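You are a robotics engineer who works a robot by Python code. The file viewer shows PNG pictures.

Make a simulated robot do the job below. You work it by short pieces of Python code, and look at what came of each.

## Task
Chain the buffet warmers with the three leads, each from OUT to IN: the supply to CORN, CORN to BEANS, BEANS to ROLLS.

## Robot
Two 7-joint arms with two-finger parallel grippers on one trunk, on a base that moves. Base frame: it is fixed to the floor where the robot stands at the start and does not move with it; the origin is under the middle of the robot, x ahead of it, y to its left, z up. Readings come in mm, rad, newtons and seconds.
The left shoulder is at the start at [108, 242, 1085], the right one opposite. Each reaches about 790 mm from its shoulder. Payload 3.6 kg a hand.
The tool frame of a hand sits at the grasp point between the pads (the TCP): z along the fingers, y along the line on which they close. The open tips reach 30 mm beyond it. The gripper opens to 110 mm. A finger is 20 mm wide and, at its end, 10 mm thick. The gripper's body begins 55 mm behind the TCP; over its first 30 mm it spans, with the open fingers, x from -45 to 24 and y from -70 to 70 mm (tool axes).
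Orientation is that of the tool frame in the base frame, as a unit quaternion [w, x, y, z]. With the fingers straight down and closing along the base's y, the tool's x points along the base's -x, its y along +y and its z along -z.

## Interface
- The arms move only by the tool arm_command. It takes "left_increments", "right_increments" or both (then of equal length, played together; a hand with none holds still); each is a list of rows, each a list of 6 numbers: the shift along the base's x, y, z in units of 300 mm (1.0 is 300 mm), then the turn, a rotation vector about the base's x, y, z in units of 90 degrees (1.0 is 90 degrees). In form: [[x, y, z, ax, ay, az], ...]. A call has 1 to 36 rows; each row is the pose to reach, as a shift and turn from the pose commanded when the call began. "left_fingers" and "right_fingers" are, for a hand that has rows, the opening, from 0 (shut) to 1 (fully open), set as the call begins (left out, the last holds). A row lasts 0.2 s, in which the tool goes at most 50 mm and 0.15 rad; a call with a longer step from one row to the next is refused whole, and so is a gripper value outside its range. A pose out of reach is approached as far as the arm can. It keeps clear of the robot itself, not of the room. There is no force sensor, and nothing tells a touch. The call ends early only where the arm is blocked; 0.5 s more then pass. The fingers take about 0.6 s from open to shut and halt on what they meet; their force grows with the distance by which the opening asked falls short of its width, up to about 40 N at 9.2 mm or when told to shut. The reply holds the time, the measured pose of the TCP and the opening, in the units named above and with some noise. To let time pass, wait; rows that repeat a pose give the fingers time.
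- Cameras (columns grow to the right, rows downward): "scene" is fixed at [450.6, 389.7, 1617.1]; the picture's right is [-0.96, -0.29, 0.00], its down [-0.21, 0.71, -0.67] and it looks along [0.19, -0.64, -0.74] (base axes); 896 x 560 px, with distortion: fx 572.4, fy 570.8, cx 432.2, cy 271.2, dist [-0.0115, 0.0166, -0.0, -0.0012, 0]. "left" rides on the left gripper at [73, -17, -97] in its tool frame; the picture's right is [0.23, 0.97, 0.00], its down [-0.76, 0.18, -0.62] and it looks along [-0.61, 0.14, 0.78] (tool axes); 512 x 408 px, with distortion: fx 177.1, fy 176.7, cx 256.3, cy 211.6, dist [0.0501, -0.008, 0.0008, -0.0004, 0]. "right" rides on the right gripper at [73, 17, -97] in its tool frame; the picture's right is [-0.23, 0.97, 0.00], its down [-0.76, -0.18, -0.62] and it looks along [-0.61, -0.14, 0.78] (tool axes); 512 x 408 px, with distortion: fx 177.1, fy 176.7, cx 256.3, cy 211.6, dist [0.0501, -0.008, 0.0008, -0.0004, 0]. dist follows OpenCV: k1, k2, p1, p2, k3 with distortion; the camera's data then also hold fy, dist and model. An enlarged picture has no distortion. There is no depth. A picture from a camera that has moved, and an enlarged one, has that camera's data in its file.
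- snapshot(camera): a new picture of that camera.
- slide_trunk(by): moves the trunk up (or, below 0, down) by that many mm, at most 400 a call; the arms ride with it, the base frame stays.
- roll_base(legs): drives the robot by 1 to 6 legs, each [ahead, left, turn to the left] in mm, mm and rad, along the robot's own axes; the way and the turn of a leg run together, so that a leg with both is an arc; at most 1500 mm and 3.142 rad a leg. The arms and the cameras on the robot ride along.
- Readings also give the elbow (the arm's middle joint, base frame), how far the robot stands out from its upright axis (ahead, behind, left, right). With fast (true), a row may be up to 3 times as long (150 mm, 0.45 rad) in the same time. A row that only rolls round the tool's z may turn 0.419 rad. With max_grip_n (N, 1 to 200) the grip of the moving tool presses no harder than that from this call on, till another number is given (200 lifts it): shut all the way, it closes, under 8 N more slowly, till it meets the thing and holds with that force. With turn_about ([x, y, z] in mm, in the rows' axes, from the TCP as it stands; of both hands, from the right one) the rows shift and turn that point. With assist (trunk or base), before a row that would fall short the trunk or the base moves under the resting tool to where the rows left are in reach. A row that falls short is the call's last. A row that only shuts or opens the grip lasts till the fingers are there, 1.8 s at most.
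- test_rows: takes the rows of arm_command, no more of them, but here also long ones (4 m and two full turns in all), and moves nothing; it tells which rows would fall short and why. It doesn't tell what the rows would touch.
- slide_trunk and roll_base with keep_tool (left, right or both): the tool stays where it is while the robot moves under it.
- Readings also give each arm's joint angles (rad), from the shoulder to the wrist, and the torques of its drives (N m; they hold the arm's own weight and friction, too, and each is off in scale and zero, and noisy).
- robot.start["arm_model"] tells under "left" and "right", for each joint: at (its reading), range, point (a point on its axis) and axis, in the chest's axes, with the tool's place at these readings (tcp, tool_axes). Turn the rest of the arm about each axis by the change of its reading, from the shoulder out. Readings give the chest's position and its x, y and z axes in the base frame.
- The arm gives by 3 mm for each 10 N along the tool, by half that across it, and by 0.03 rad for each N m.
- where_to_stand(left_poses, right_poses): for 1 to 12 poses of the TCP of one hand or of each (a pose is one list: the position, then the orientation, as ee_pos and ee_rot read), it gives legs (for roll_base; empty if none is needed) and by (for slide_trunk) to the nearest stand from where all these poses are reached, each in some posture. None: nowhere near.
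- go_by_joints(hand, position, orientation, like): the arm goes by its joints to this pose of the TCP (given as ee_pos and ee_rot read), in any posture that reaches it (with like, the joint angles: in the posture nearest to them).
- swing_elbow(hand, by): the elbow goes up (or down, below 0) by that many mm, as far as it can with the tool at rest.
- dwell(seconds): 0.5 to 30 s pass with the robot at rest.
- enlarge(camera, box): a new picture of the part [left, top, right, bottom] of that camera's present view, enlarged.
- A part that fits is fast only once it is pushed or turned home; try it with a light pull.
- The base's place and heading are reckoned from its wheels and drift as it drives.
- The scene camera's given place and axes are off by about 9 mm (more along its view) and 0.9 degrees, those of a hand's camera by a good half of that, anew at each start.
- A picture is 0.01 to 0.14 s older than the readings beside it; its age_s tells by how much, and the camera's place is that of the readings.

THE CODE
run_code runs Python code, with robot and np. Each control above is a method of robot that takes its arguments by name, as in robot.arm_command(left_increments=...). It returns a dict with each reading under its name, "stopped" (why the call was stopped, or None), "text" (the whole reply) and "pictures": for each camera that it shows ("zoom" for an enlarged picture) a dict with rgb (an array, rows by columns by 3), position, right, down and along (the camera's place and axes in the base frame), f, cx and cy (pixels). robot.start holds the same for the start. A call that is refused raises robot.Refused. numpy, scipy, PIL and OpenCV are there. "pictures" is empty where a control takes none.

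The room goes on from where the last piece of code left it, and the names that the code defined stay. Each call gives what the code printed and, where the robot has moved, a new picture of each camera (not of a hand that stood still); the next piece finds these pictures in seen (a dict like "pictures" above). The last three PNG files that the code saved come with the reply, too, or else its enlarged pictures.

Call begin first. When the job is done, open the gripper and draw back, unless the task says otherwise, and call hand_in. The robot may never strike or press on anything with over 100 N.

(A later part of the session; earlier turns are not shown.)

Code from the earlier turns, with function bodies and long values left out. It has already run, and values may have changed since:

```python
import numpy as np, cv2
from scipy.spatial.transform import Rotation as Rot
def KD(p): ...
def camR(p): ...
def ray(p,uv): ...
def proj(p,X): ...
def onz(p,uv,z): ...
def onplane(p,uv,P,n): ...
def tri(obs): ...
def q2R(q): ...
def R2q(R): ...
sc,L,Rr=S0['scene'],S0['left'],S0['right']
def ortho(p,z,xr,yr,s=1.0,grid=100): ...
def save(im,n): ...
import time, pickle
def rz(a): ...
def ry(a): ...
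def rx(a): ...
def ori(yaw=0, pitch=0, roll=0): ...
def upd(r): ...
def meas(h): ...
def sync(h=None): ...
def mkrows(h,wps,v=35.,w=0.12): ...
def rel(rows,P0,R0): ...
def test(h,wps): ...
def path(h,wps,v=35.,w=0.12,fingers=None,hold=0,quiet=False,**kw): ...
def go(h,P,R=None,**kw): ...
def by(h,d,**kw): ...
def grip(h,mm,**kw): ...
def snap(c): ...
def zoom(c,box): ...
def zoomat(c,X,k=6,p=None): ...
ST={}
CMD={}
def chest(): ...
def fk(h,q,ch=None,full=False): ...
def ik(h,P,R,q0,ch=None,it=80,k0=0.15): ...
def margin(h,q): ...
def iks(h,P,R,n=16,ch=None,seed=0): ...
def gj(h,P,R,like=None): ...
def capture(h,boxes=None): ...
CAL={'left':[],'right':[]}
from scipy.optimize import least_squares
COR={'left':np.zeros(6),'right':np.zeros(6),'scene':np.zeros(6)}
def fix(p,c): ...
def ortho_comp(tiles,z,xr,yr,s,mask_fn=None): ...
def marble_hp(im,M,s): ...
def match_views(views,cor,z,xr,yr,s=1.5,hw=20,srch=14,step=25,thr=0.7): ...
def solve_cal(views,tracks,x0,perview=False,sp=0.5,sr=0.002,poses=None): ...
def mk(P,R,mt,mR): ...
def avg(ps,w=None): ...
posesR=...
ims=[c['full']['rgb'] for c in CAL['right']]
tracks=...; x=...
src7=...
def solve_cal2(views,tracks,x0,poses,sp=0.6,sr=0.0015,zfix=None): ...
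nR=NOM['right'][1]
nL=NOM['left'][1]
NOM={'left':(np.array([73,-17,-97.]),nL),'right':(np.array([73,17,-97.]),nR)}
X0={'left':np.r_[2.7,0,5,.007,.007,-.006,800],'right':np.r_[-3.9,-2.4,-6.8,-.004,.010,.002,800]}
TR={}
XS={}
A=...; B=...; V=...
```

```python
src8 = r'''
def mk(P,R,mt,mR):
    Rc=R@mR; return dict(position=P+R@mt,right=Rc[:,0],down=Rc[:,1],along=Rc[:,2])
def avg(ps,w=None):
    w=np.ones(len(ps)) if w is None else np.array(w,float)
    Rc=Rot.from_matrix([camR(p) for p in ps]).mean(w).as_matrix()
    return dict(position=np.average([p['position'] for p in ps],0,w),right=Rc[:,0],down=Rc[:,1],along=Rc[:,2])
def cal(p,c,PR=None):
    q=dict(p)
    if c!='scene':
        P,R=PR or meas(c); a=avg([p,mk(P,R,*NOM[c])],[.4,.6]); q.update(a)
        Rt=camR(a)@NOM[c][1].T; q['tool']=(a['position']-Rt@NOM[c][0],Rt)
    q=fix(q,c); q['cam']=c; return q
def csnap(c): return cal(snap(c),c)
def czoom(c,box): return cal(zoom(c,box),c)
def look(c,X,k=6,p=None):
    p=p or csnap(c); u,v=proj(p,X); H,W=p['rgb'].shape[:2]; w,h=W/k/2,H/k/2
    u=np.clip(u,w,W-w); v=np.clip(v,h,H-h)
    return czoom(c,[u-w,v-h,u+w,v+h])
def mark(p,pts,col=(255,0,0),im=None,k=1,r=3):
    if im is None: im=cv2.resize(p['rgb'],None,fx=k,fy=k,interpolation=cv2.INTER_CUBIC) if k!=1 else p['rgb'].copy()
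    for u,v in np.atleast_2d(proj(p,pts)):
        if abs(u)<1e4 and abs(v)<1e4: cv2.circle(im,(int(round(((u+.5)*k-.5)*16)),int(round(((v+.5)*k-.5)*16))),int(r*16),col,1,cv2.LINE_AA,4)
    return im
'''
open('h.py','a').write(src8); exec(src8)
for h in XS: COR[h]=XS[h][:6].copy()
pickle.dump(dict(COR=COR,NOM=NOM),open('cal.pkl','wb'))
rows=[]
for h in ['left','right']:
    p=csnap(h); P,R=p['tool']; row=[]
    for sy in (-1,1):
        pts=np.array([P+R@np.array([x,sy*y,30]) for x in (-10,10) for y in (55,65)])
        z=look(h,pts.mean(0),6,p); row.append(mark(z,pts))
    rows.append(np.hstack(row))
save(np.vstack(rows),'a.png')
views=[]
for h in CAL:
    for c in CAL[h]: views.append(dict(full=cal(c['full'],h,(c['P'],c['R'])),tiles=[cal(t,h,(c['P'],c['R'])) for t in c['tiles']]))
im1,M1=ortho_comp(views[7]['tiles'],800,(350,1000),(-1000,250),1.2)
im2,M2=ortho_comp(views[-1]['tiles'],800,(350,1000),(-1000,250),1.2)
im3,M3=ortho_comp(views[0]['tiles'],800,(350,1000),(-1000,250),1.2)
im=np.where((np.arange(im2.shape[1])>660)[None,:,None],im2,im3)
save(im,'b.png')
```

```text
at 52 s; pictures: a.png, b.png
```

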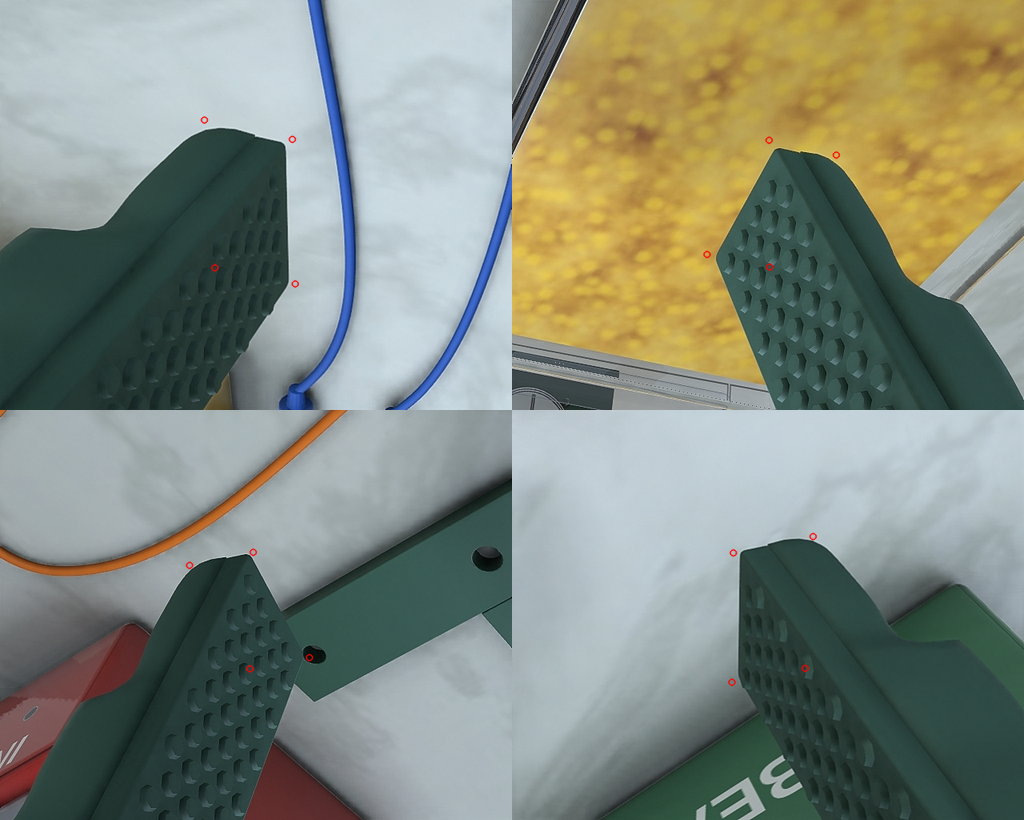

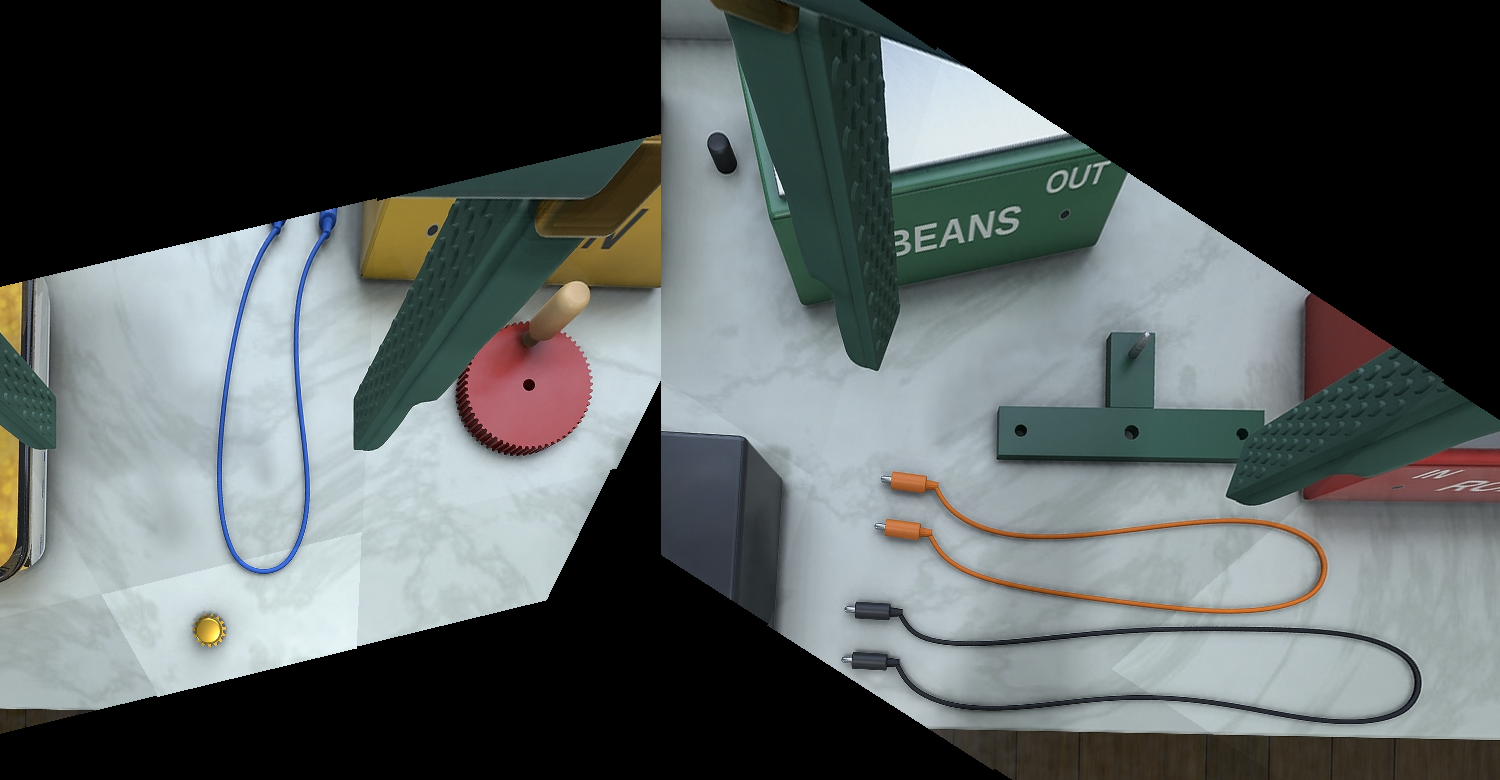

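```python
go('left',(430,250,1100),ori(0,0)); go('right',(380,-480,1100),ori(0,0))
stiles=[zoom('scene',[x,y,x+224,y+140]) for y in (60,185,305,420) for x in (220,420)]
xr,yr,s=(380,800),(-950,220),1.0
maps=[marble_hp(*ortho_comp(v['tiles'],800,xr,yr,s),s) for v in views]
W=sum(m[1].astype('f4') for m in maps); MAP=sum(m[0] for m in maps)/np.maximum(W,1); MAPok=W>0
cor=np.zeros(6)
for it,sr in enumerate((40,8,4)):
    tl=[fix(t,cor) for t in stiles]
    hp,ok=marble_hp(*ortho_comp(tl,800,xr,yr,s),s); hw=22; pairs=[]
    pad=lambda a: np.pad(a,70)
    Mp=pad(MAP).astype('f4')
    for r in range(hw,hp.shape[0]-hw,20):
        for c in range(hw,hp.shape[1]-hw,20):
            if ok[r-hw:r+hw+1,c-hw:c+hw+1].mean()<0.8: continue
            m=cv2.matchTemplate(Mp[70+r-hw-sr:70+r+hw+sr+1,70+c-hw-sr:70+c+hw+sr+1],hp[r-hw:r+hw+1,c-hw:c+hw+1],cv2.TM_CCOEFF_NORMED)
            a,b=np.unravel_index(m.argmax(),m.shape)
            if m[a,b]<0.62 or a in(0,m.shape[0]-1) or b in (0,m.shape[1]-1): continue
            da=0.5*(m[a-1,b]-m[a+1,b])/(m[a-1,b]-2*m[a,b]+m[a+1,b]); db=0.5*(m[a,b-1]-m[a,b+1])/(m[a,b-1]-2*m[a,b]+m[a,b+1])
            X=np.array([xr[1]-r/s,yr[1]-c/s,800]); d=camR(tl[0]).T@(X-tl[0]['position'])
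            pairs.append((d/np.linalg.norm(d),X-np.array([a+da-sr,b+db-sr,0])/s))
    Dd=np.array([p[0] for p in pairs]);Xx=np.array([p[1] for p in pairs])
    def res(c):
        p=fix(stiles[0],c); d=(Xx-p['position'])@camR(p); d/=np.linalg.norm(d,axis=1)[:,None]
        return np.r_[((d-Dd)/0.0005).ravel(),c[:3]/10,c[3:]/0.015]
    sol=least_squares(res,cor,loss='soft_l1',x_scale=[1,1,1,.001,.001,.001]); cor=sol.x
    print(len(pairs),cor[:3],cor[3:]*1000,np.median(np.abs(res(cor)))*0.5, Xx[:,1].min(),Xx[:,1].max())
COR['scene']=cor; pickle.dump(dict(COR=COR,NOM=NOM),open('cal.pkl','wb'))
SC0=[cal(t,'scene') for t in stiles]; sc0=csnap('scene')
im,M=ortho_comp([sc0]+SC0,800,(350,1050),(-1200,250),1.0)
for g in range(400,1050,100): cv2.line(im,(0,1050-g),(im.shape[1],1050-g),(0,255,255),1);cv2.putText(im,str(g),(2,1048-g),0,0.4,(255,0,0),1)
for g in range(-1100,250,100): cv2.line(im,(250-g,0),(250-g,im.shape[0]),(0,255,255),1);cv2.putText(im,str(g),(252-g,12),0,0.4,(255,0,0),1)
save(im,'a.png')
```

```text
left at [ 430.7  251.2 1098.9] err [ 0.7  1.2 -1.1] rot err [-0.002 -0.002  0.   ] open 109.8 t 53.2
!! short right [ 414.4 -498.4 1092.3] [ 34.4 -18.4  -7.7] [ 0.002 -0.    -0.072]
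time: 54.8
left_ee_pos: [430.0, 250.2, 1099.9]
left_ee_rot: [0.0, 0.0, 1.0, 0.0]
left_opening: 109.8
left_joint angles: [2.522, 0.944, -1.808, 1.979, 2.834, -2.15, 1.772]
left_joint torques: [9.93, -4.55, 5.83, -2.95, -0.05, 0.13, -0.18]
left_elbow: [261.3, 480.5, 1229.7]
right_ee_pos: [414.4, -498.4, 1092.3]
right_ee_rot: [0.0, 0.036, 0.999, 0.001]
right_opening: 110.0
right_joint angles: [2.939,
Traceback (most recent call last):
  File "code16", line 2, in <module>
    go('left',(430,250,1100),ori(0,0)); go('right',(380,-480,1100),ori(0,0))
                                        ~~^^^^^^^^^^^^^^^^^^^^^^^^^^^^^^^^^^
RuntimeError: move short
at 55 s; pictures: scene, right, left
```

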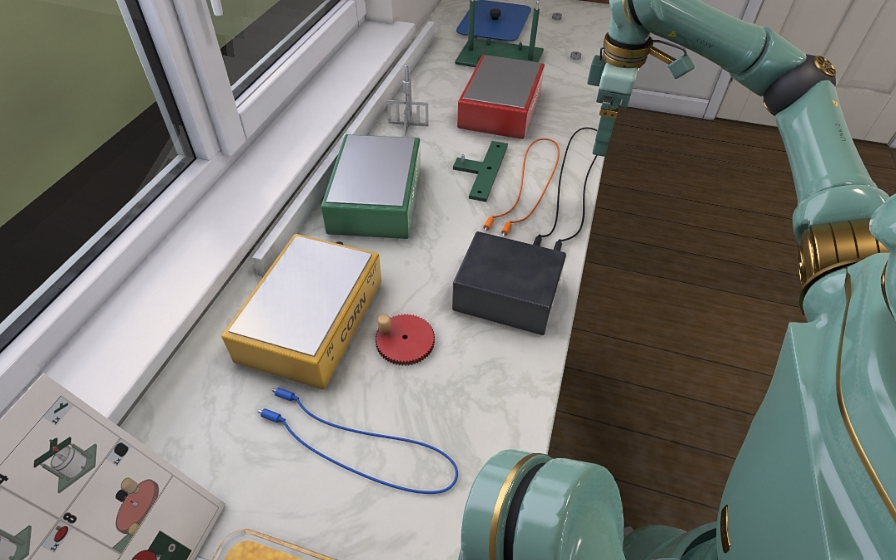

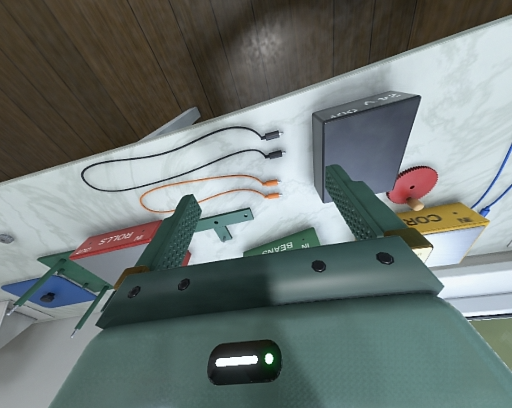

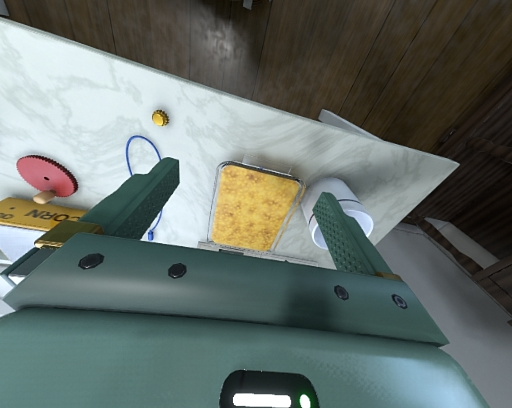

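```python
src9 = r'''
def path(h,wps,v=35.,w=0.12,fingers=None,hold=0,quiet=False,check=True,**kw):
    rows=mkrows(h,wps,v,w); rows+= [rows[-1]]*hold
    while rows:
        ch,rows=rows[:36],rows[36:]
        a={h+'_increments':rel(ch,*CMD[h])}
        if check:
            t=robot.test_rows(**a)['text']
            if 'every row is in reach' not in t: raise RuntimeError('not moved: '+t)
        a.update(kw)
        if fingers is not None: a[h+'_fingers']=fingers
        r=upd(robot.arm_command(**a))
        P,R=meas(h); e=P-ch[-1][0]; er=Rot.from_matrix(R@ch[-1][1].T).as_rotvec()
        if r.get('stopped') or np.linalg.norm(e)>10 or np.linalg.norm(er)>0.08:
            print('!! short',h,P,e,er,ST[h+'_joint angles']); sync(h); raise RuntimeError('move short')
        CMD[h]=ch[-1]
    if not quiet: print(h,'at',P,'err',e,'rot err',er,'open',ST[h+'_opening'],'t',ST['time'])
    return r
'''
open('h.py','a').write(src9); exec(src9)
print(ST['right_joint angles'])
stiles=[zoom('scene',[x,y,x+224,y+140]) for y in (60,185,305,420) for x in (220,420)]
xr,yr,s=(380,800),(-950,220),1.0
maps=[marble_hp(*ortho_comp(v['tiles'],800,xr,yr,s),s) for v in views]
W=sum(m[1].astype('f4') for m in maps); MAP=sum(m[0] for m in maps)/np.maximum(W,1); MAPok=W>0
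cor=np.zeros(6)
def marble_hp2(im,M,s):
    return marble_hp(np.clip(im.astype('f4')*1.15,0,255).astype('u1'),M,s)
for it,sr in enumerate((40,8,4)):
    tl=[fix(t,cor) for t in stiles]
    hp,ok=marble_hp2(*ortho_comp(tl,800,xr,yr,s),s); hw=22; pairs=[]
    Mp=np.pad(MAP,70).astype('f4')
    for r in range(hw,hp.shape[0]-hw,20):
        for c in range(hw,hp.shape[1]-hw,20):
            if ok[r-hw:r+hw+1,c-hw:c+hw+1].mean()<0.8: continue
            m=cv2.matchTemplate(Mp[70+r-hw-sr:70+r+hw+sr+1,70+c-hw-sr:70+c+hw+sr+1],hp[r-hw:r+hw+1,c-hw:c+hw+1],cv2.TM_CCOEFF_NORMED)
            a,b=np.unravel_index(m.argmax(),m.shape)
            if m[a,b]<0.62 or a in(0,m.shape[0]-1) or b in (0,m.shape[1]-1): continue
            da=0.5*(m[a-1,b]-m[a+1,b])/(m[a-1,b]-2*m[a,b]+m[a+1,b]); db=0.5*(m[a,b-1]-m[a,b+1])/(m[a,b-1]-2*m[a,b]+m[a,b+1])
            X=np.array([xr[1]-r/s,yr[1]-c/s,800]); d=camR(tl[0]).T@(X-tl[0]['position'])
            pairs.append((d/np.linalg.norm(d),X-np.array([a+da-sr,b+db-sr,0])/s))
    Dd=np.array([p[0] for p in pairs]);Xx=np.array([p[1] for p in pairs])
    def res(c):
        p=fix(stiles[0],c); d=(Xx-p['position'])@camR(p); d/=np.linalg.norm(d,axis=1)[:,None]
        return np.r_[((d-Dd)/0.0005).ravel(),c[:3]/10,c[3:]/0.015]
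    sol=least_squares(res,cor,loss='soft_l1',x_scale=[1,1,1,.001,.001,.001]); cor=sol.x
    print(len(pairs),cor[:3],cor[3:]*1000,np.median(np.abs(res(cor)))*0.5, Xx[:,1].min(),Xx[:,1].max())
COR['scene']=cor; pickle.dump(dict(COR=COR,NOM=NOM),open('cal.pkl','wb'))
SC0=[cal(t,'scene') for t in stiles]; sc0=csnap('scene')
im,M=ortho_comp([sc0]+SC0,800,(350,1050),(-1200,250),1.0)
for g in range(400,1050,100): cv2.line(im,(0,1050-g),(im.shape[1],1050-g),(0,255,255),1);cv2.putText(im,str(g),(2,1048-g),0,0.4,(255,0,0),1)
for g in range(-1100,250,100): cv2.line(im,(250-g,0),(250-g,im.shape[0]),(0,255,255),1);cv2.putText(im,str(g),(252-g,12),0,0.4,(255,0,0),1)
save(im,'a.png')
```

```text
[2.939, 1.382, -2.269, 1.688, 2.861, -2.587, 1.407]
356 [ -1.302 -11.566  25.045] [9.281 2.343 5.109] 0.11943971999875402 -934.6788038015366 149.07769167423248
351 [ -1.597 -11.234  25.139] [9.568 2.564 4.861] 0.07490734480317118 -922.6470189392567 158.20500600337982
351 [ -1.711 -11.352  25.088] [9.472 2.668 4.757] 0.08098985026805394 -922.2984084486961 158.15506492555141
at 55 s; pictures: a.png
```

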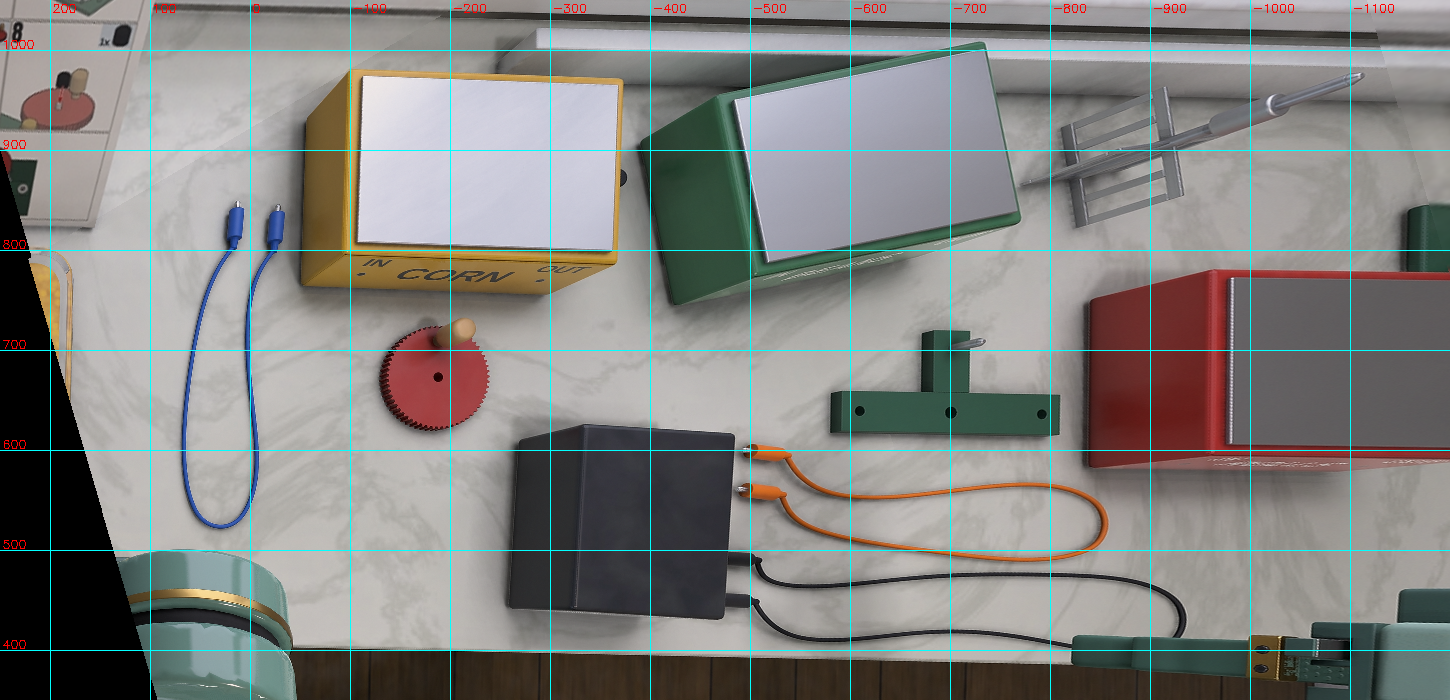

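```python
def rect(tiles,O,u,v,ur,vr,s):
    us=np.arange(ur[0],ur[1],1/s); vs=np.arange(vr[1],vr[0],-1/s); U,Vv=np.meshgrid(us,vs)
    P=np.array(O)+U.reshape(-1,1)*np.array(u)+Vv.reshape(-1,1)*np.array(v)
    out=np.zeros(U.shape+(3,),'u1')
    for t in tiles:
        c=(P-t['position'])@camR(t)
        if 'dist' in t: uv=proj(t,P)
        else: uv=np.stack([t['f']*c[:,0]/c[:,2]+t['cx'],t['f']*c[:,1]/c[:,2]+t['cy']],1)
        H_,W_=t['rgb'].shape[:2]
        ok=((c[:,2]>0)&(uv[:,0]>1)&(uv[:,0]<W_-2)&(uv[:,1]>1)&(uv[:,1]<H_-2)).reshape(U.shape)
        im=cv2.remap(t['rgb'],uv[:,0].reshape(U.shape).astype('f4'),uv[:,1].reshape(U.shape).astype('f4'),cv2.INTER_CUBIC)
        out[ok]=im[ok]
    return out
import inspect
def face(O,yaw): return np.array([O[0],O[1],800.]), rz(yaw)@np.array([0,-1.,0]), np.array([0,0,1.])
F={'corn':face((763,-50),-1.9),'beans':face((745,-423),12),'rolls':face((582,-838),0),'sup':face((441,-257),-3.7)}
cur=capture('right'); cur=dict(full=cal(cur['full'],'right'),tiles=[cal(t,'right') for t in cur['tiles']])
sel={'corn':[SC0,views[6]['tiles'],views[0]['tiles']],'beans':[views[10]['tiles'],views[-1]['tiles'],views[-3]['tiles']],'rolls':[views[9]['tiles'],views[-1]['tiles'],cur['tiles']],'sup':[cur['tiles'],[cal(Rr,'right',(np.array(robot.start['right_ee_pos']),q2R(robot.start['right_ee_rot'])))],[cal(L,'left',(np.array(robot.start['left_ee_pos']),q2R(robot.start['left_ee_rot'])))]]}
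rows=[]
for k in F:
    row=[]
    for tl in sel[k]:
        im=rect(tl,*F[k],(-10,260),(-10,100),2)
        for g in range(0,260,50): cv2.line(im,((g+10)*2,210),((g+10)*2,220),(0,255,255),1)
        for g in range(0,100,20): cv2.line(im,(0,(100-g)*2),(12,(100-g)*2),(0,255,255),1)
        row.append(im)
    rows.append(np.hstack(row))
save(np.vstack(rows),'a.png')
v=views[12]; print(v['full']['position'])
im=cv2.resize(v['full']['rgb'],None,fx=2,fy=2,interpolation=cv2.INTER_CUBIC)
for x in (100,150,200,250,300):
    for z in (300,500,700,800,900):
        u=proj(v['full'],[x,0,z]); cv2.circle(im,(int(u[0]*2),int(u[1]*2)),3,(255,0,0),-1); cv2.putText(im,f'{x},{z}',(int(u[0]*2)+3,int(u[1]*2)),0,0.3,(255,255,0),1)
save(im[150:700,650:],'b.png')
```

```text
[ 536.706 -659.431 1069.876]
at 55 s; pictures: a.png, b.png
```

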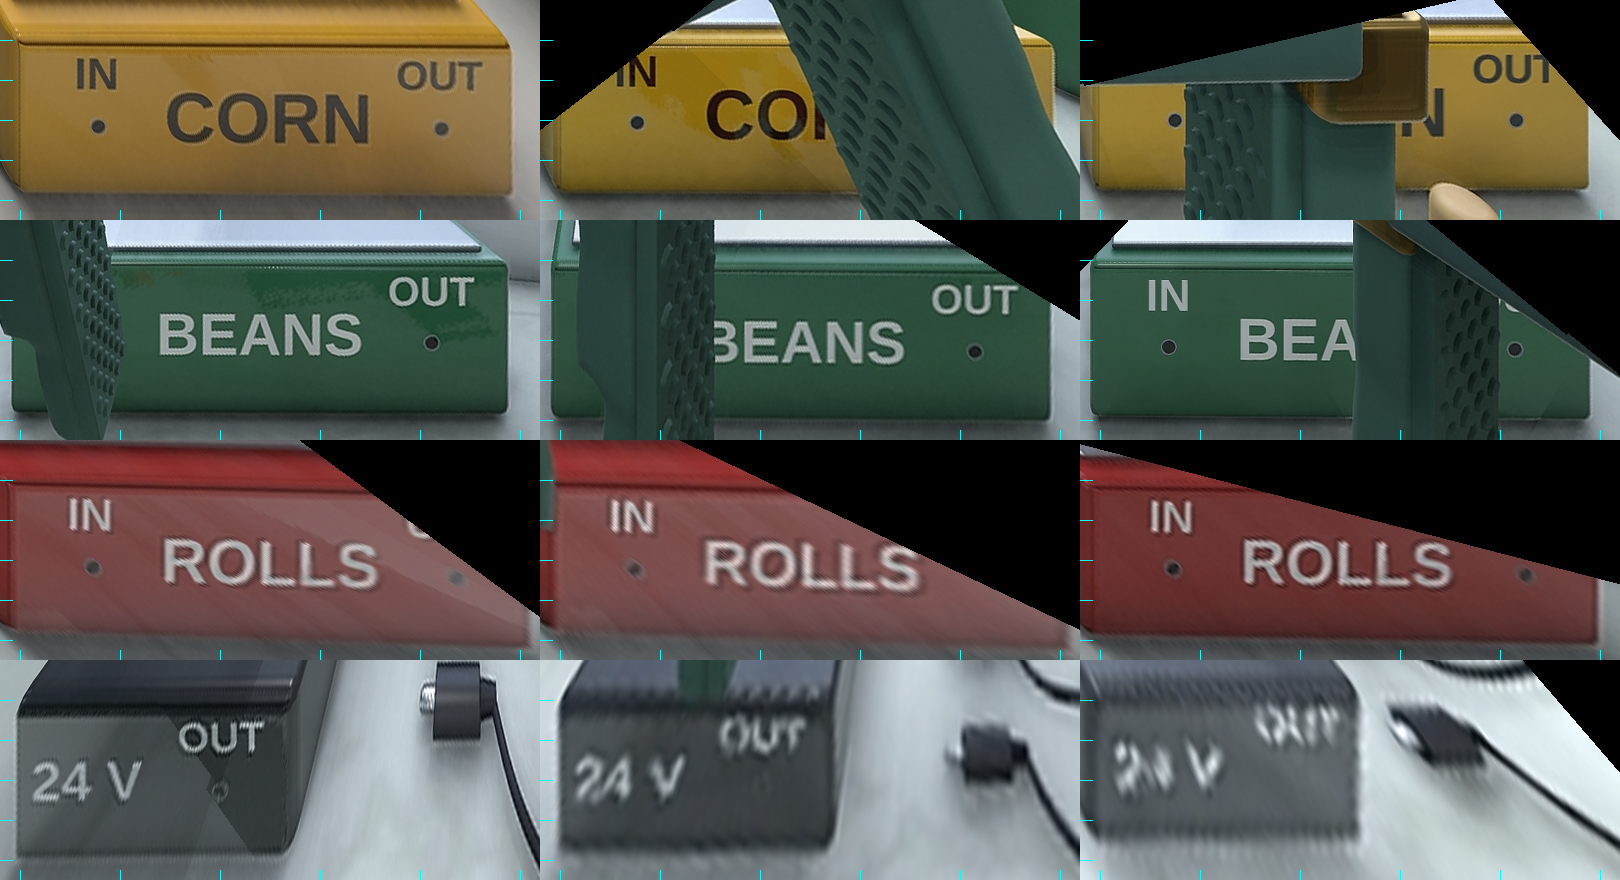

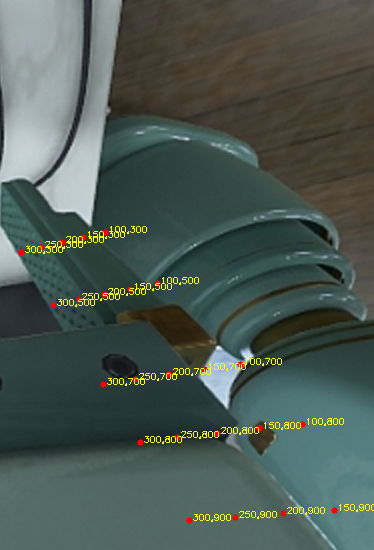

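```python
src10 = r'''
def rect(tiles,O,u,v,ur,vr,s):
    us=np.arange(ur[0],ur[1],1/s); vs=np.arange(vr[1],vr[0],-1/s); U,Vv=np.meshgrid(us,vs)
    P=np.array(O)+U.reshape(-1,1)*np.array(u)+Vv.reshape(-1,1)*np.array(v)
    out=np.zeros(U.shape+(3,),'u1')
    for t in tiles:
        c=(P-t['position'])@camR(t)
        if 'dist' in t: uv=proj(t,P)
        else: uv=np.stack([t['f']*c[:,0]/c[:,2]+t['cx'],t['f']*c[:,1]/c[:,2]+t['cy']],1)
        H_,W_=t['rgb'].shape[:2]
        ok=((c[:,2]>0)&(uv[:,0]>1)&(uv[:,0]<W_-2)&(uv[:,1]>1)&(uv[:,1]<H_-2)).reshape(U.shape)
        im=cv2.remap(t['rgb'],uv[:,0].reshape(U.shape).astype('f4'),uv[:,1].reshape(U.shape).astype('f4'),cv2.INTER_CUBIC)
        out[ok]=im[ok]
    return out
def top(tiles,C,z,r=50,s=6,g=10):
    # top view centred on C: up=+x, left=+y, ticks every g mm in base coordinates
    im=rect(tiles,(C[0],C[1],z),(0,-1,0),(1,0,0),(-r,r),(-r,r),s); ov=im.copy()
    for x in range(int(np.ceil((C[0]-r)/g))*g,int(C[0]+r)+1,g):
        k=int(round((C[0]+r-x)*s)); cv2.line(ov,(0,k),(im.shape[1],k),(0,255,255),1); cv2.putText(im,str(x),(2,k-2),0,0.35,(255,0,0),1);cv2.putText(ov,str(x),(2,k-2),0,0.35,(255,0,0),1)
    for y in range(int(np.ceil((C[1]-r)/g))*g,int(C[1]+r)+1,g):
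        k=int(round((C[1]+r-y)*s)); cv2.line(ov,(k,0),(k,im.shape[0]),(0,255,255),1); cv2.putText(im,str(y),(k+2,10),0,0.35,(255,0,0),1); cv2.putText(ov,str(y),(k+2,10),0,0.35,(255,0,0),1)
    return cv2.addWeighted(im,0.65,ov,0.35,0)
def drive(a,l,t=0,**kw):
    r=upd(robot.roll_base(legs=[[float(a),float(l),float(t)]],**kw)); sync()
    print('base',ST['robot x, y, heading'],'L',ST['left_ee_pos'],'R',ST['right_ee_pos'],'out',ST['stands out']); return r
'''
open('h.py','a').write(src10); exec(src10)
gj('right',(470,-450,1060),ori(0,10),[2.105, 1.257, -1.403, 1.641, 2.513, -2.36, 1.276])
drive(120,-150)
go('left',(760,0,940),ori(0,5))
p=csnap('left'); z1=look('left',(815,-10,807),4,p); z2=look('left',(750,0,802),4,p)
save(np.hstack([top([z1],(820,-10),807.5),top([z2],(750,0),802)]),'a.png'); print(ST['left_joint angles'])
```

```text
right [ 468.6 -449.1 1060.4] [2.208, 1.37, -1.52, 1.794, 2.513, -2.295, 1.279] [186.9, -542.9, 1129.1] 56.9
base [115.0, -149.0, -0.001] L [548.8, 98.3, 1098.3] R [588.8, -600.1, 1059.7] out [504.0, 319.0, 546.0, 604.0]
left at [759.2   4.  939.7] err [-0.8  4.  -0.3] rot err [-0.002  0.003  0.002] open 109.8 t 61.7
[1.997, 0.401, -1.765, 1.204, 2.255, -1.756, 1.326]
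at 62 s; pictures: scene, right, left, a.png
```

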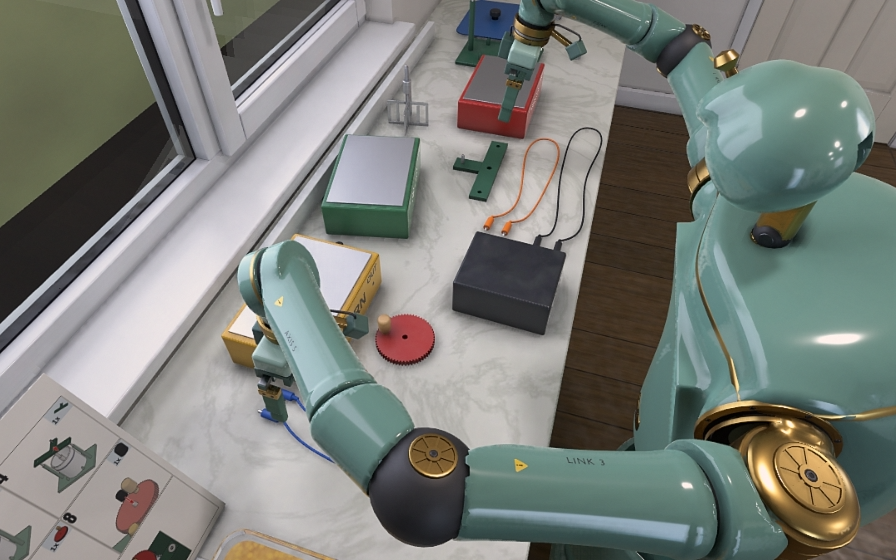

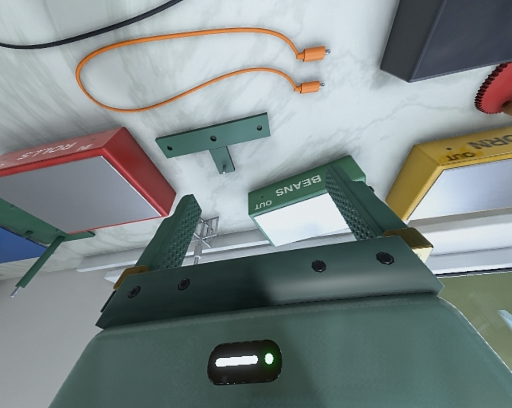

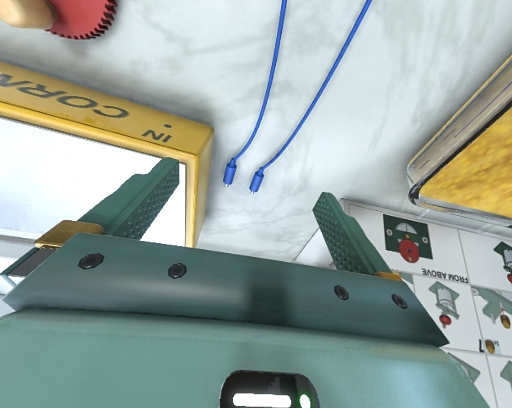

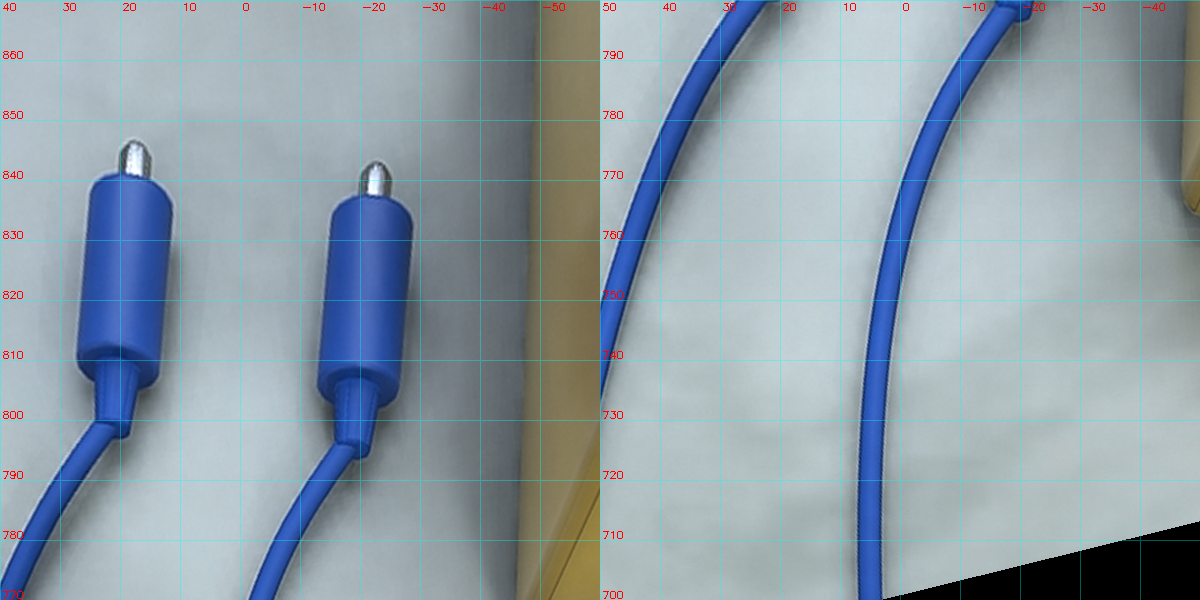

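```python
grip('left',26)
p=csnap('left'); P,R=p['tool']
tl=[czoom('left',b) for b in ([150,150,278,252],[240,150,368,252],[150,200,278,302],[240,200,368,302])]
im=rect([p]+tl,P+R@np.array([10,0,0]),R[:,1],R[:,2],(-60,60),(-60,40),7)
for g in range(-60,60,10): cv2.line(im,((g+60)*7,0),((g+60)*7,700),(0,255,255),1); cv2.putText(im,str(g),((g+60)*7+2,10),0,0.4,(255,0,0),1)
for g in range(-60,40,10): cv2.line(im,(0,(40-g)*7),(840,(40-g)*7),(0,255,255),1); cv2.putText(im,str(g),(2,(40-g)*7-2),0,0.4,(255,0,0),1)
save(im,'a.png')
```

```text
left at [760.7   3.  940.8] err [0.7 3.  0.8] rot err [0.    0.005 0.   ] open 26.3 t 62.4
at 62 s; pictures: scene, left, a.png
```

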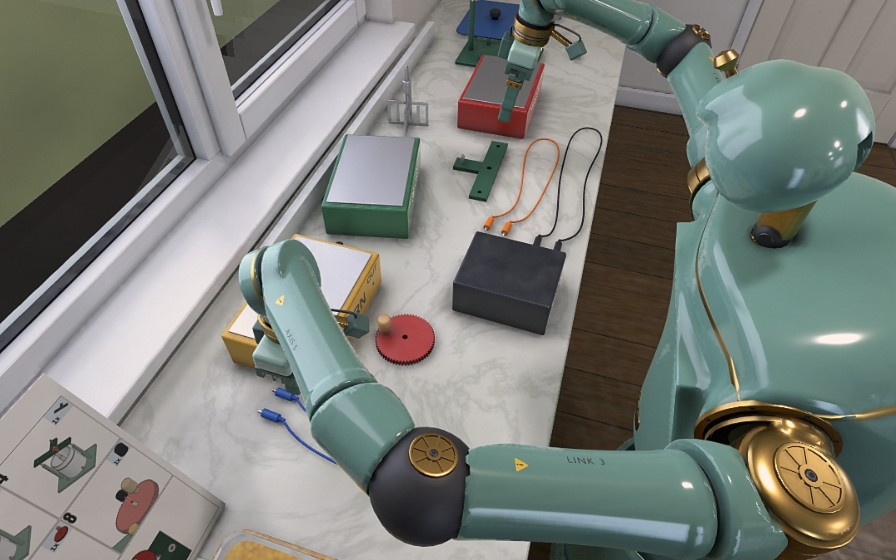

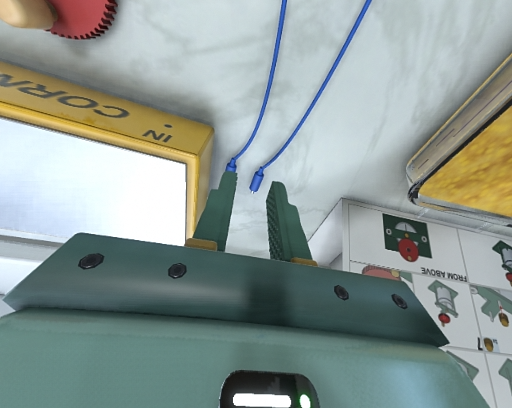

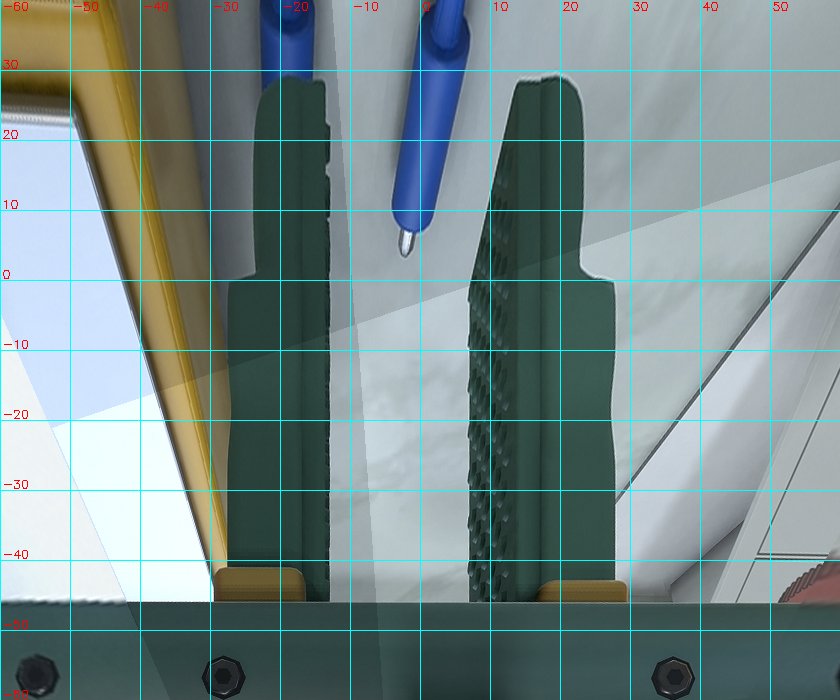

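```python
src11 = r'''
def tool(h): return csnap(h)['tool']
def exact(h,P,R=None,tol=0.4,n=3,v=20,**kw):
    R=CMD[h][1] if R is None else R; P=np.array(P,float)
    for i in range(n):
        p,r=tool(h); e=P-p; er=Rot.from_matrix(R@r.T)
        if np.linalg.norm(e)<tol and er.magnitude()<0.006: break
        path(h,[(CMD[h][0]+e,(er.as_matrix() if er.magnitude()>0.004 else np.eye(3))@CMD[h][1])],v=v,quiet=True,hold=1,**kw)
    p,r=tool(h); print(h,'exact',p,'err',p-P,'rot',Rot.from_matrix(r@R.T).as_rotvec(),'open',ST[h+'_opening'])
def plugpts(C,ax,rb=7.):
    # C: centre of body, ax: unit axis toward the pin
    ax=np.array(ax,float); ax/=np.linalg.norm(ax); u=np.cross([0,0,1.],ax); u/=np.linalg.norm(u); w=np.cross(ax,u)
    t=np.linspace(0,2*np.pi,40); ring=lambda s,r: C+ax*s+r*(np.outer(np.cos(t),u)+np.outer(np.sin(t),w))
    return [ring(14,rb),ring(-14,rb),ring(21.3,2.7),np.array([C-ax*24,C+ax*24])]
def draw(p,curves,col=(255,255,0),im=None,k=1):
    if im is None: im=cv2.resize(p['rgb'],None,fx=k,fy=k,interpolation=cv2.INTER_CUBIC) if k!=1 else p['rgb'].copy()
    for c in curves:
        uv=np.atleast_2d(proj(p,c)); cv2.polylines(im,[np.round(((uv+.5)*k-.5)*16).astype('i4')],False,col,1,cv2.LINE_AA,4)
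    return im
def hd(yaw): return rz(yaw)@np.array([1.,0,0])
'''
open('h.py','a').write(src11); exec(src11)
drive(30,0)
C=np.array([819.7,-21.0,807]); yaw=-5.0
Rg=ori(yaw,7,-5); print(Rg)
Pg=C-hd(yaw)*1.0-Rg[:,2]*25.0
print(test('left',[(Pg+[0,0,80],Rg),(Pg,Rg)]))
go('left',Pg+[0,8,90],Rg,fingers=21/110)
exact('left',Pg+[0,8,90],Rg)
z=look('left',C,5); save(np.hstack([draw(z,plugpts(C,hd(yaw)))]),'a.png'); save(top([z],C,807,r=40,s=8),'b.png'); print(ST['left_joint angles'])
```

```text
base [145.8, -148.3, -0.001] L [788.3, 2.6, 941.3] R [616.5, -600.8, 1059.3] out [682.0, 294.0, 409.0, 604.0]
[[-0.99   0.087  0.114]
 [ 0.076  0.992 -0.097]
 [-0.121 -0.087 -0.989]]
every row is in reach
left at [815.4 -10.8 919.8] err [-0.457 -0.307 -1.919] rot err [ 0.002 -0.002 -0.   ] open 21.2 t 64.4
left exact [816.925 -10.231 921.387] err [ 1.068  0.262 -0.332] rot [-0.005  0.002  0.   ] open 21.2
[1.906, 0.353, -1.684, 1.058, 2.192, -1.665, 1.119]
at 66 s; pictures: scene, right, left, a.png, b.png
```

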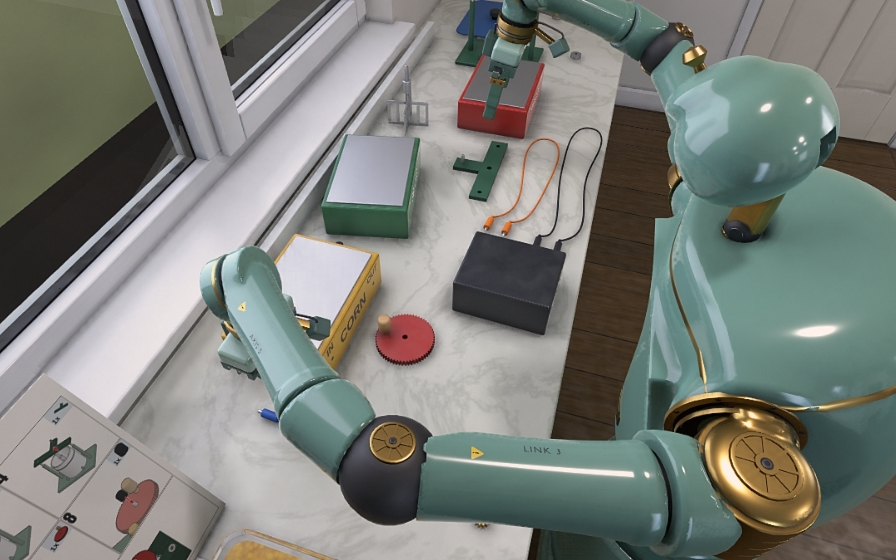

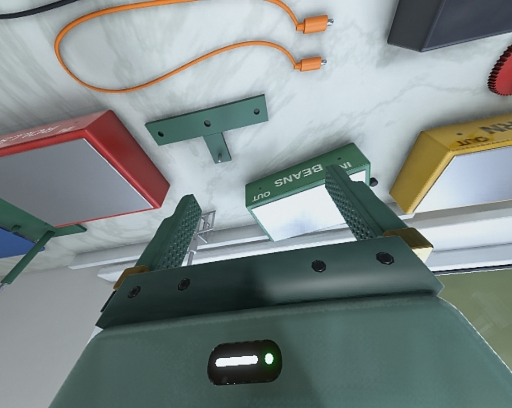

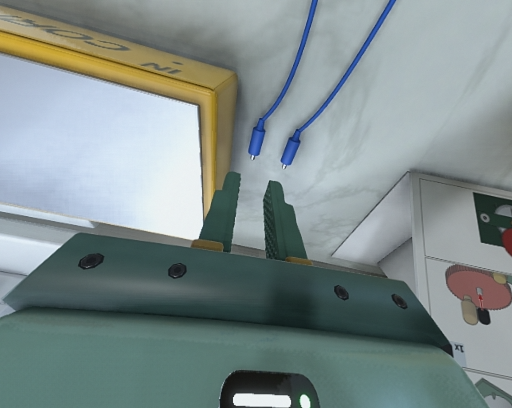

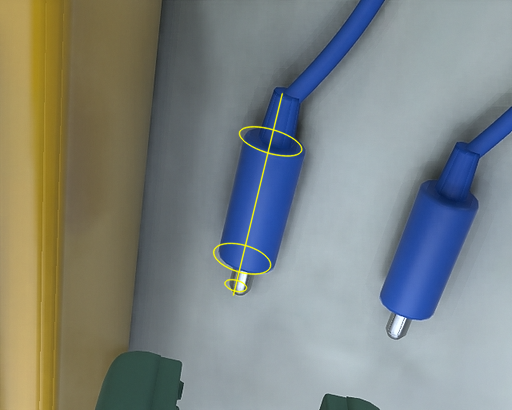

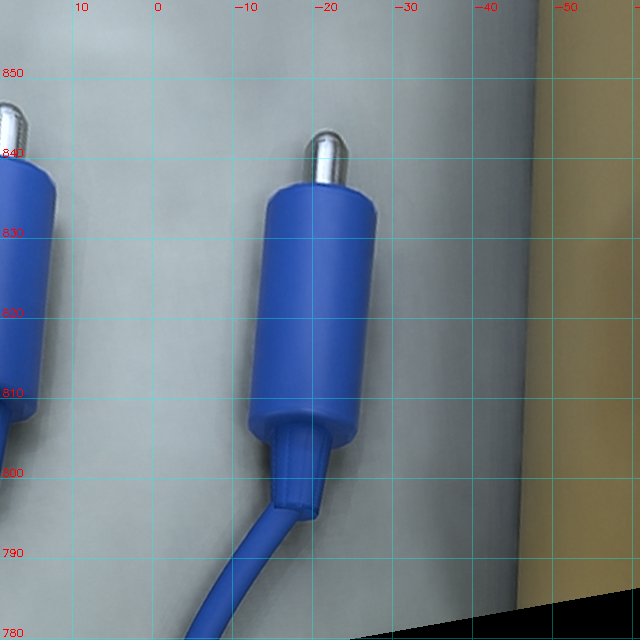

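```python
def st(h):
    p,r=tool(h); m,_=meas(h); return f"cmd {CMD[h][0]} read-cmd {m-CMD[h][0]} est-cmd {p-CMD[h][0]} rot {Rot.from_matrix(r@CMD[h][1].T).as_rotvec()*1000} ch {ST['chest position']}"
print(st('left'))
for d in [(0,0,0)]*3+[(0,.5,0)]*3+[(0,-.5,0)]*3+[(0,0,.5)]*3+[(0,0,-.5)]*3+[(1,0,0)]*3+[(-1,0,0)]*3:
    by('left',d,quiet=True); print(d,st('left'))
for i in range(3):
    upd(robot.dwell(seconds=1)); print(st('left'))
```

```text
cmd [816.444 -10.983 921.974] read-cmd [ 0.456  0.783 -0.574] est-cmd [ 0.482  0.752 -0.587] rot [-2.37  -0.327  0.605] ch [234.5, -150.9, 1093.8]
(0, 0, 0) cmd [816.444 -10.983 921.974] read-cmd [ 0.156  0.383 -0.174] est-cmd [ 0.154  0.386 -0.176] rot [-2.333 -0.46   0.493] ch [234.5, -150.9, 1093.8]
(0, 0, 0) cmd [816.444 -10.983 921.974] read-cmd [ 0.156  0.483 -0.074] est-cmd [ 0.197  0.449 -0.112] rot [-2.365 -0.503  0.561] ch [234.5, -150.9, 1093.8]
(0, 0, 0) cmd [816.444 -10.983 921.974] read-cmd [ 0.256  0.583 -0.074] est-cmd [ 0.255  0.55  -0.115] rot [-2.382 -0.473  0.595] ch [234.5, -150.9, 1093.8]
(0, 0.5, 0) cmd [816.444 -10.483 921.974] read-cmd [ 0.256  0.083 -0.174] est-cmd [ 0.253  0.05  -0.176] rot [-2.382 -0.459  0.591] ch [234.5, -150.9, 1093.8]
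(0, 0.5, 0) cmd [816.444  -9.983 921.974] read-cmd [0.456 0.483 0.226] est-cmd [ 0.283 -0.166  0.216] rot [-2.034 -0.354  0.985] ch [234.5, -150.9, 1093.8]
(0, 0.5, 0) cmd [816.444  -9.483 921.974] read-cmd [ 0.556 -0.717 -0.674] est-cmd [ 0.63  -1.047 -1.122] rot [-1.928 -1.264  1.507] ch [234.5, -150.9, 1093.8]
(0, -0.5, 0) cmd [816.444  -9.983 921.974] read-cmd [ 0.456 -0.417 -0.574] est-cmd [ 0.537 -0.716 -1.056] rot [-1.903 -1.34   1.373] ch [234.5, -150.9, 1093.8]
(0, -0.5, 0) cmd [816.444 -10.483 921.974] read-cmd [ 0.456 -0.017 -0.674] est-cmd [ 0.497 -0.322 -1.116] rot [-1.806 -1.388  0.078] ch [234.5, -150.9, 1093.8]
(0, -0.5, 0) cmd [816.444 -10.983 921.974] read-cmd [ 1.256 -0.117  0.226] est-cmd [ 1.804 -0.335  0.256] rot [-2.508 -0.306  2.021] ch [234.5, -151.0, 1093.8]
(0, 0, 0.5) cmd [816.444 -10.983 922.474] read-cmd [ 1.156 -0.117 -0.374] est-cmd [ 1.708 -0.341 -0.341] rot [-2.421 -0.396  0.744] ch [234.5, -150.9, 1093.8]
(0, 0, 0.5) cmd [816.444 -10.983 922.974] read-cmd [ 0.156 -0.917  0.426] est-cmd [ 0.484 -1.307  0.076] rot [-2.4   -0.126  0.648] ch [234.5, -150.9, 1093.8]
(0, 0, 0.5) cmd [816.444 -10.983 923.474] read-cmd [-0.344 -0.717  1.126] est-cmd [-0.272 -0.979  0.996] rot [-2.292 -2.5    1.109] ch [234.5, -150.9, 1093.8]
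(0, 0, -0.5) cmd [816.444 -10.983 922.974] read-cmd [-0.144 -1.017 -0.474] est-cmd [ 0.043 -1.566 -0.448] rot [-2.319 -0.794  0.575] ch [234.5, -150.9, 1093.8]
(0, 0, -0.5) cmd [816.444 -10.983 922.474] read-cmd [ 2.656  0.983 -1.374] est-cmd [ 2.136  0.421 -1.733] rot [-2.13  -0.433  1.822] ch [234.5, -150.9, 1093.8]
(0, 0, -0.5) cmd [816.444 -10.983 921.974] read-cmd [0.756 0.483 0.226] est-cmd [ 0.612  0.208 -0.358] rot [-2.082 -0.67   0.721] ch [234.5, -150.9, 1093.8]
(1, 0, 0) cmd [817.444 -10.983 921.974] read-cmd [-0.244  0.583  0.126] est-cmd [-0.354  0.315 -0.463] rot [-2.087 -0.61   0.816] ch [234.5, -150.9, 1093.8]
(1, 0, 0) cmd [818.444 -10.983 921.974] read-cmd [-0.044 -0.217 -1.374] est-cmd [ 0.212 -0.222 -1.596] rot [-2.564 -0.166  2.239] ch [234.3, -152.2, 1094.8]
(1, 0, 0) cmd [819.444 -10.983 921.974] read-cmd [-0.244 -0.417 -1.174] est-cmd [-0.299 -0.369 -1.267] rot [-2.722 -0.331  0.963] ch [234.2, -152.2, 1094.8]
(-1, 0, 0) cmd [818.444 -10.983 921.974] read-cmd [ 0.756 -0.417 -0.974] est-cmd [ 0.747 -0.374 -1.102] rot [-2.755 -0.393  0.932] ch [234.2, -152.2, 1094.8]
(-1, 0, 0) cmd [817.444 -10.983 921.974] read-cmd [ 1.456  0.583 -1.074] est-cmd [ 1.544  0.612 -1.264] rot [-2.142 -0.543  2.665] ch [234.2, -152.2, 1094.8]
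(-1, 0, 0) cmd [816.444 -10.983 921.974] read-cmd [-0.344  0.183  0.326] est-cmd [-0.246  0.144  0.303] rot [-0.719 -2.386  0.58 ] ch [234.2, -152.2, 1094.8]
cmd [816.444 -10.983 921.974] read-cmd [-0.144  0.383  0.326] est-cmd [-0.022  0.336  0.287] rot [-1.95  -0.964  0.916] ch [234.2, -152.2, 1094.8]
cmd [816.444 -10.983 921.974] read-cmd [-0.144  0.383  0.426] est-cmd [-0.022  0.336  0.347] rot [-1.95  -0.964  0.916] ch [234.2, -152.2, 1094.8]
cmd [816.444 -10.983 921.974] read-cmd [-0.144  0.383  0.326] est-cmd [-0.022  0.336  0.287] rot [-1.95  -0.964  0.916] ch [234.2, -152.2, 1094.8]
at 78 s; pictures: scene
```

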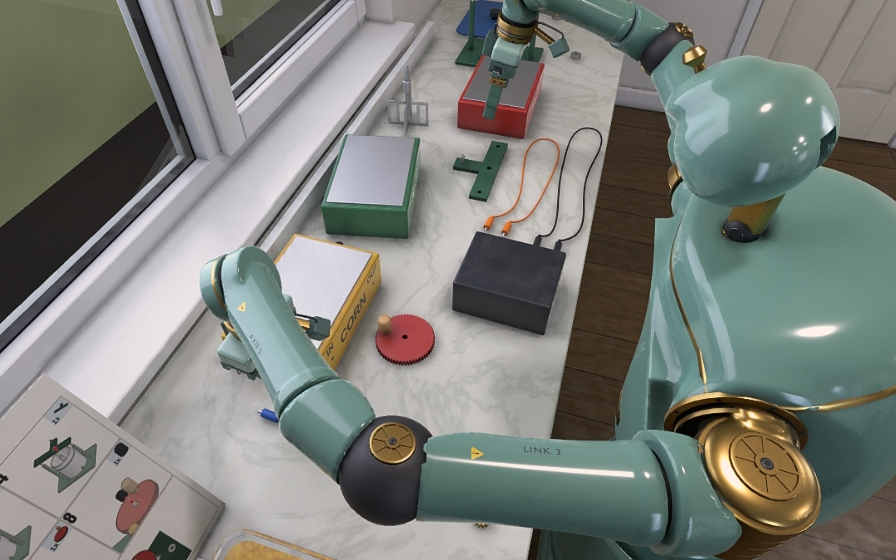

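```python
C=np.array([820,-20.0,807]); yaw=-4.8
Rg=ori(yaw,7,-5); Pg=C-hd(yaw)*1.0-Rg[:,2]*25.0+np.array([0,0.4,0])
go('left',Pg-Rg[:,2]*16,Rg,v=15,hold=2); print(st('left'))
z=look('left',C,5); save(draw(z,plugpts(C,hd(yaw)),k=2),'a.png')
```

```text
left at [814.1 -15.9 845.8] err [-0.221 -0.336 -1.74 ] rot err [-0.006  0.    -0.004] open 21.2 t 79.8
cmd [814.321 -15.564 847.54 ] read-cmd [-0.221 -0.336 -1.74 ] est-cmd [-0.163 -0.581 -1.682] rot [-5.736  0.68  -3.135] ch [234.1, -152.2, 1094.8]
at 80 s; pictures: scene, left, a.png
```

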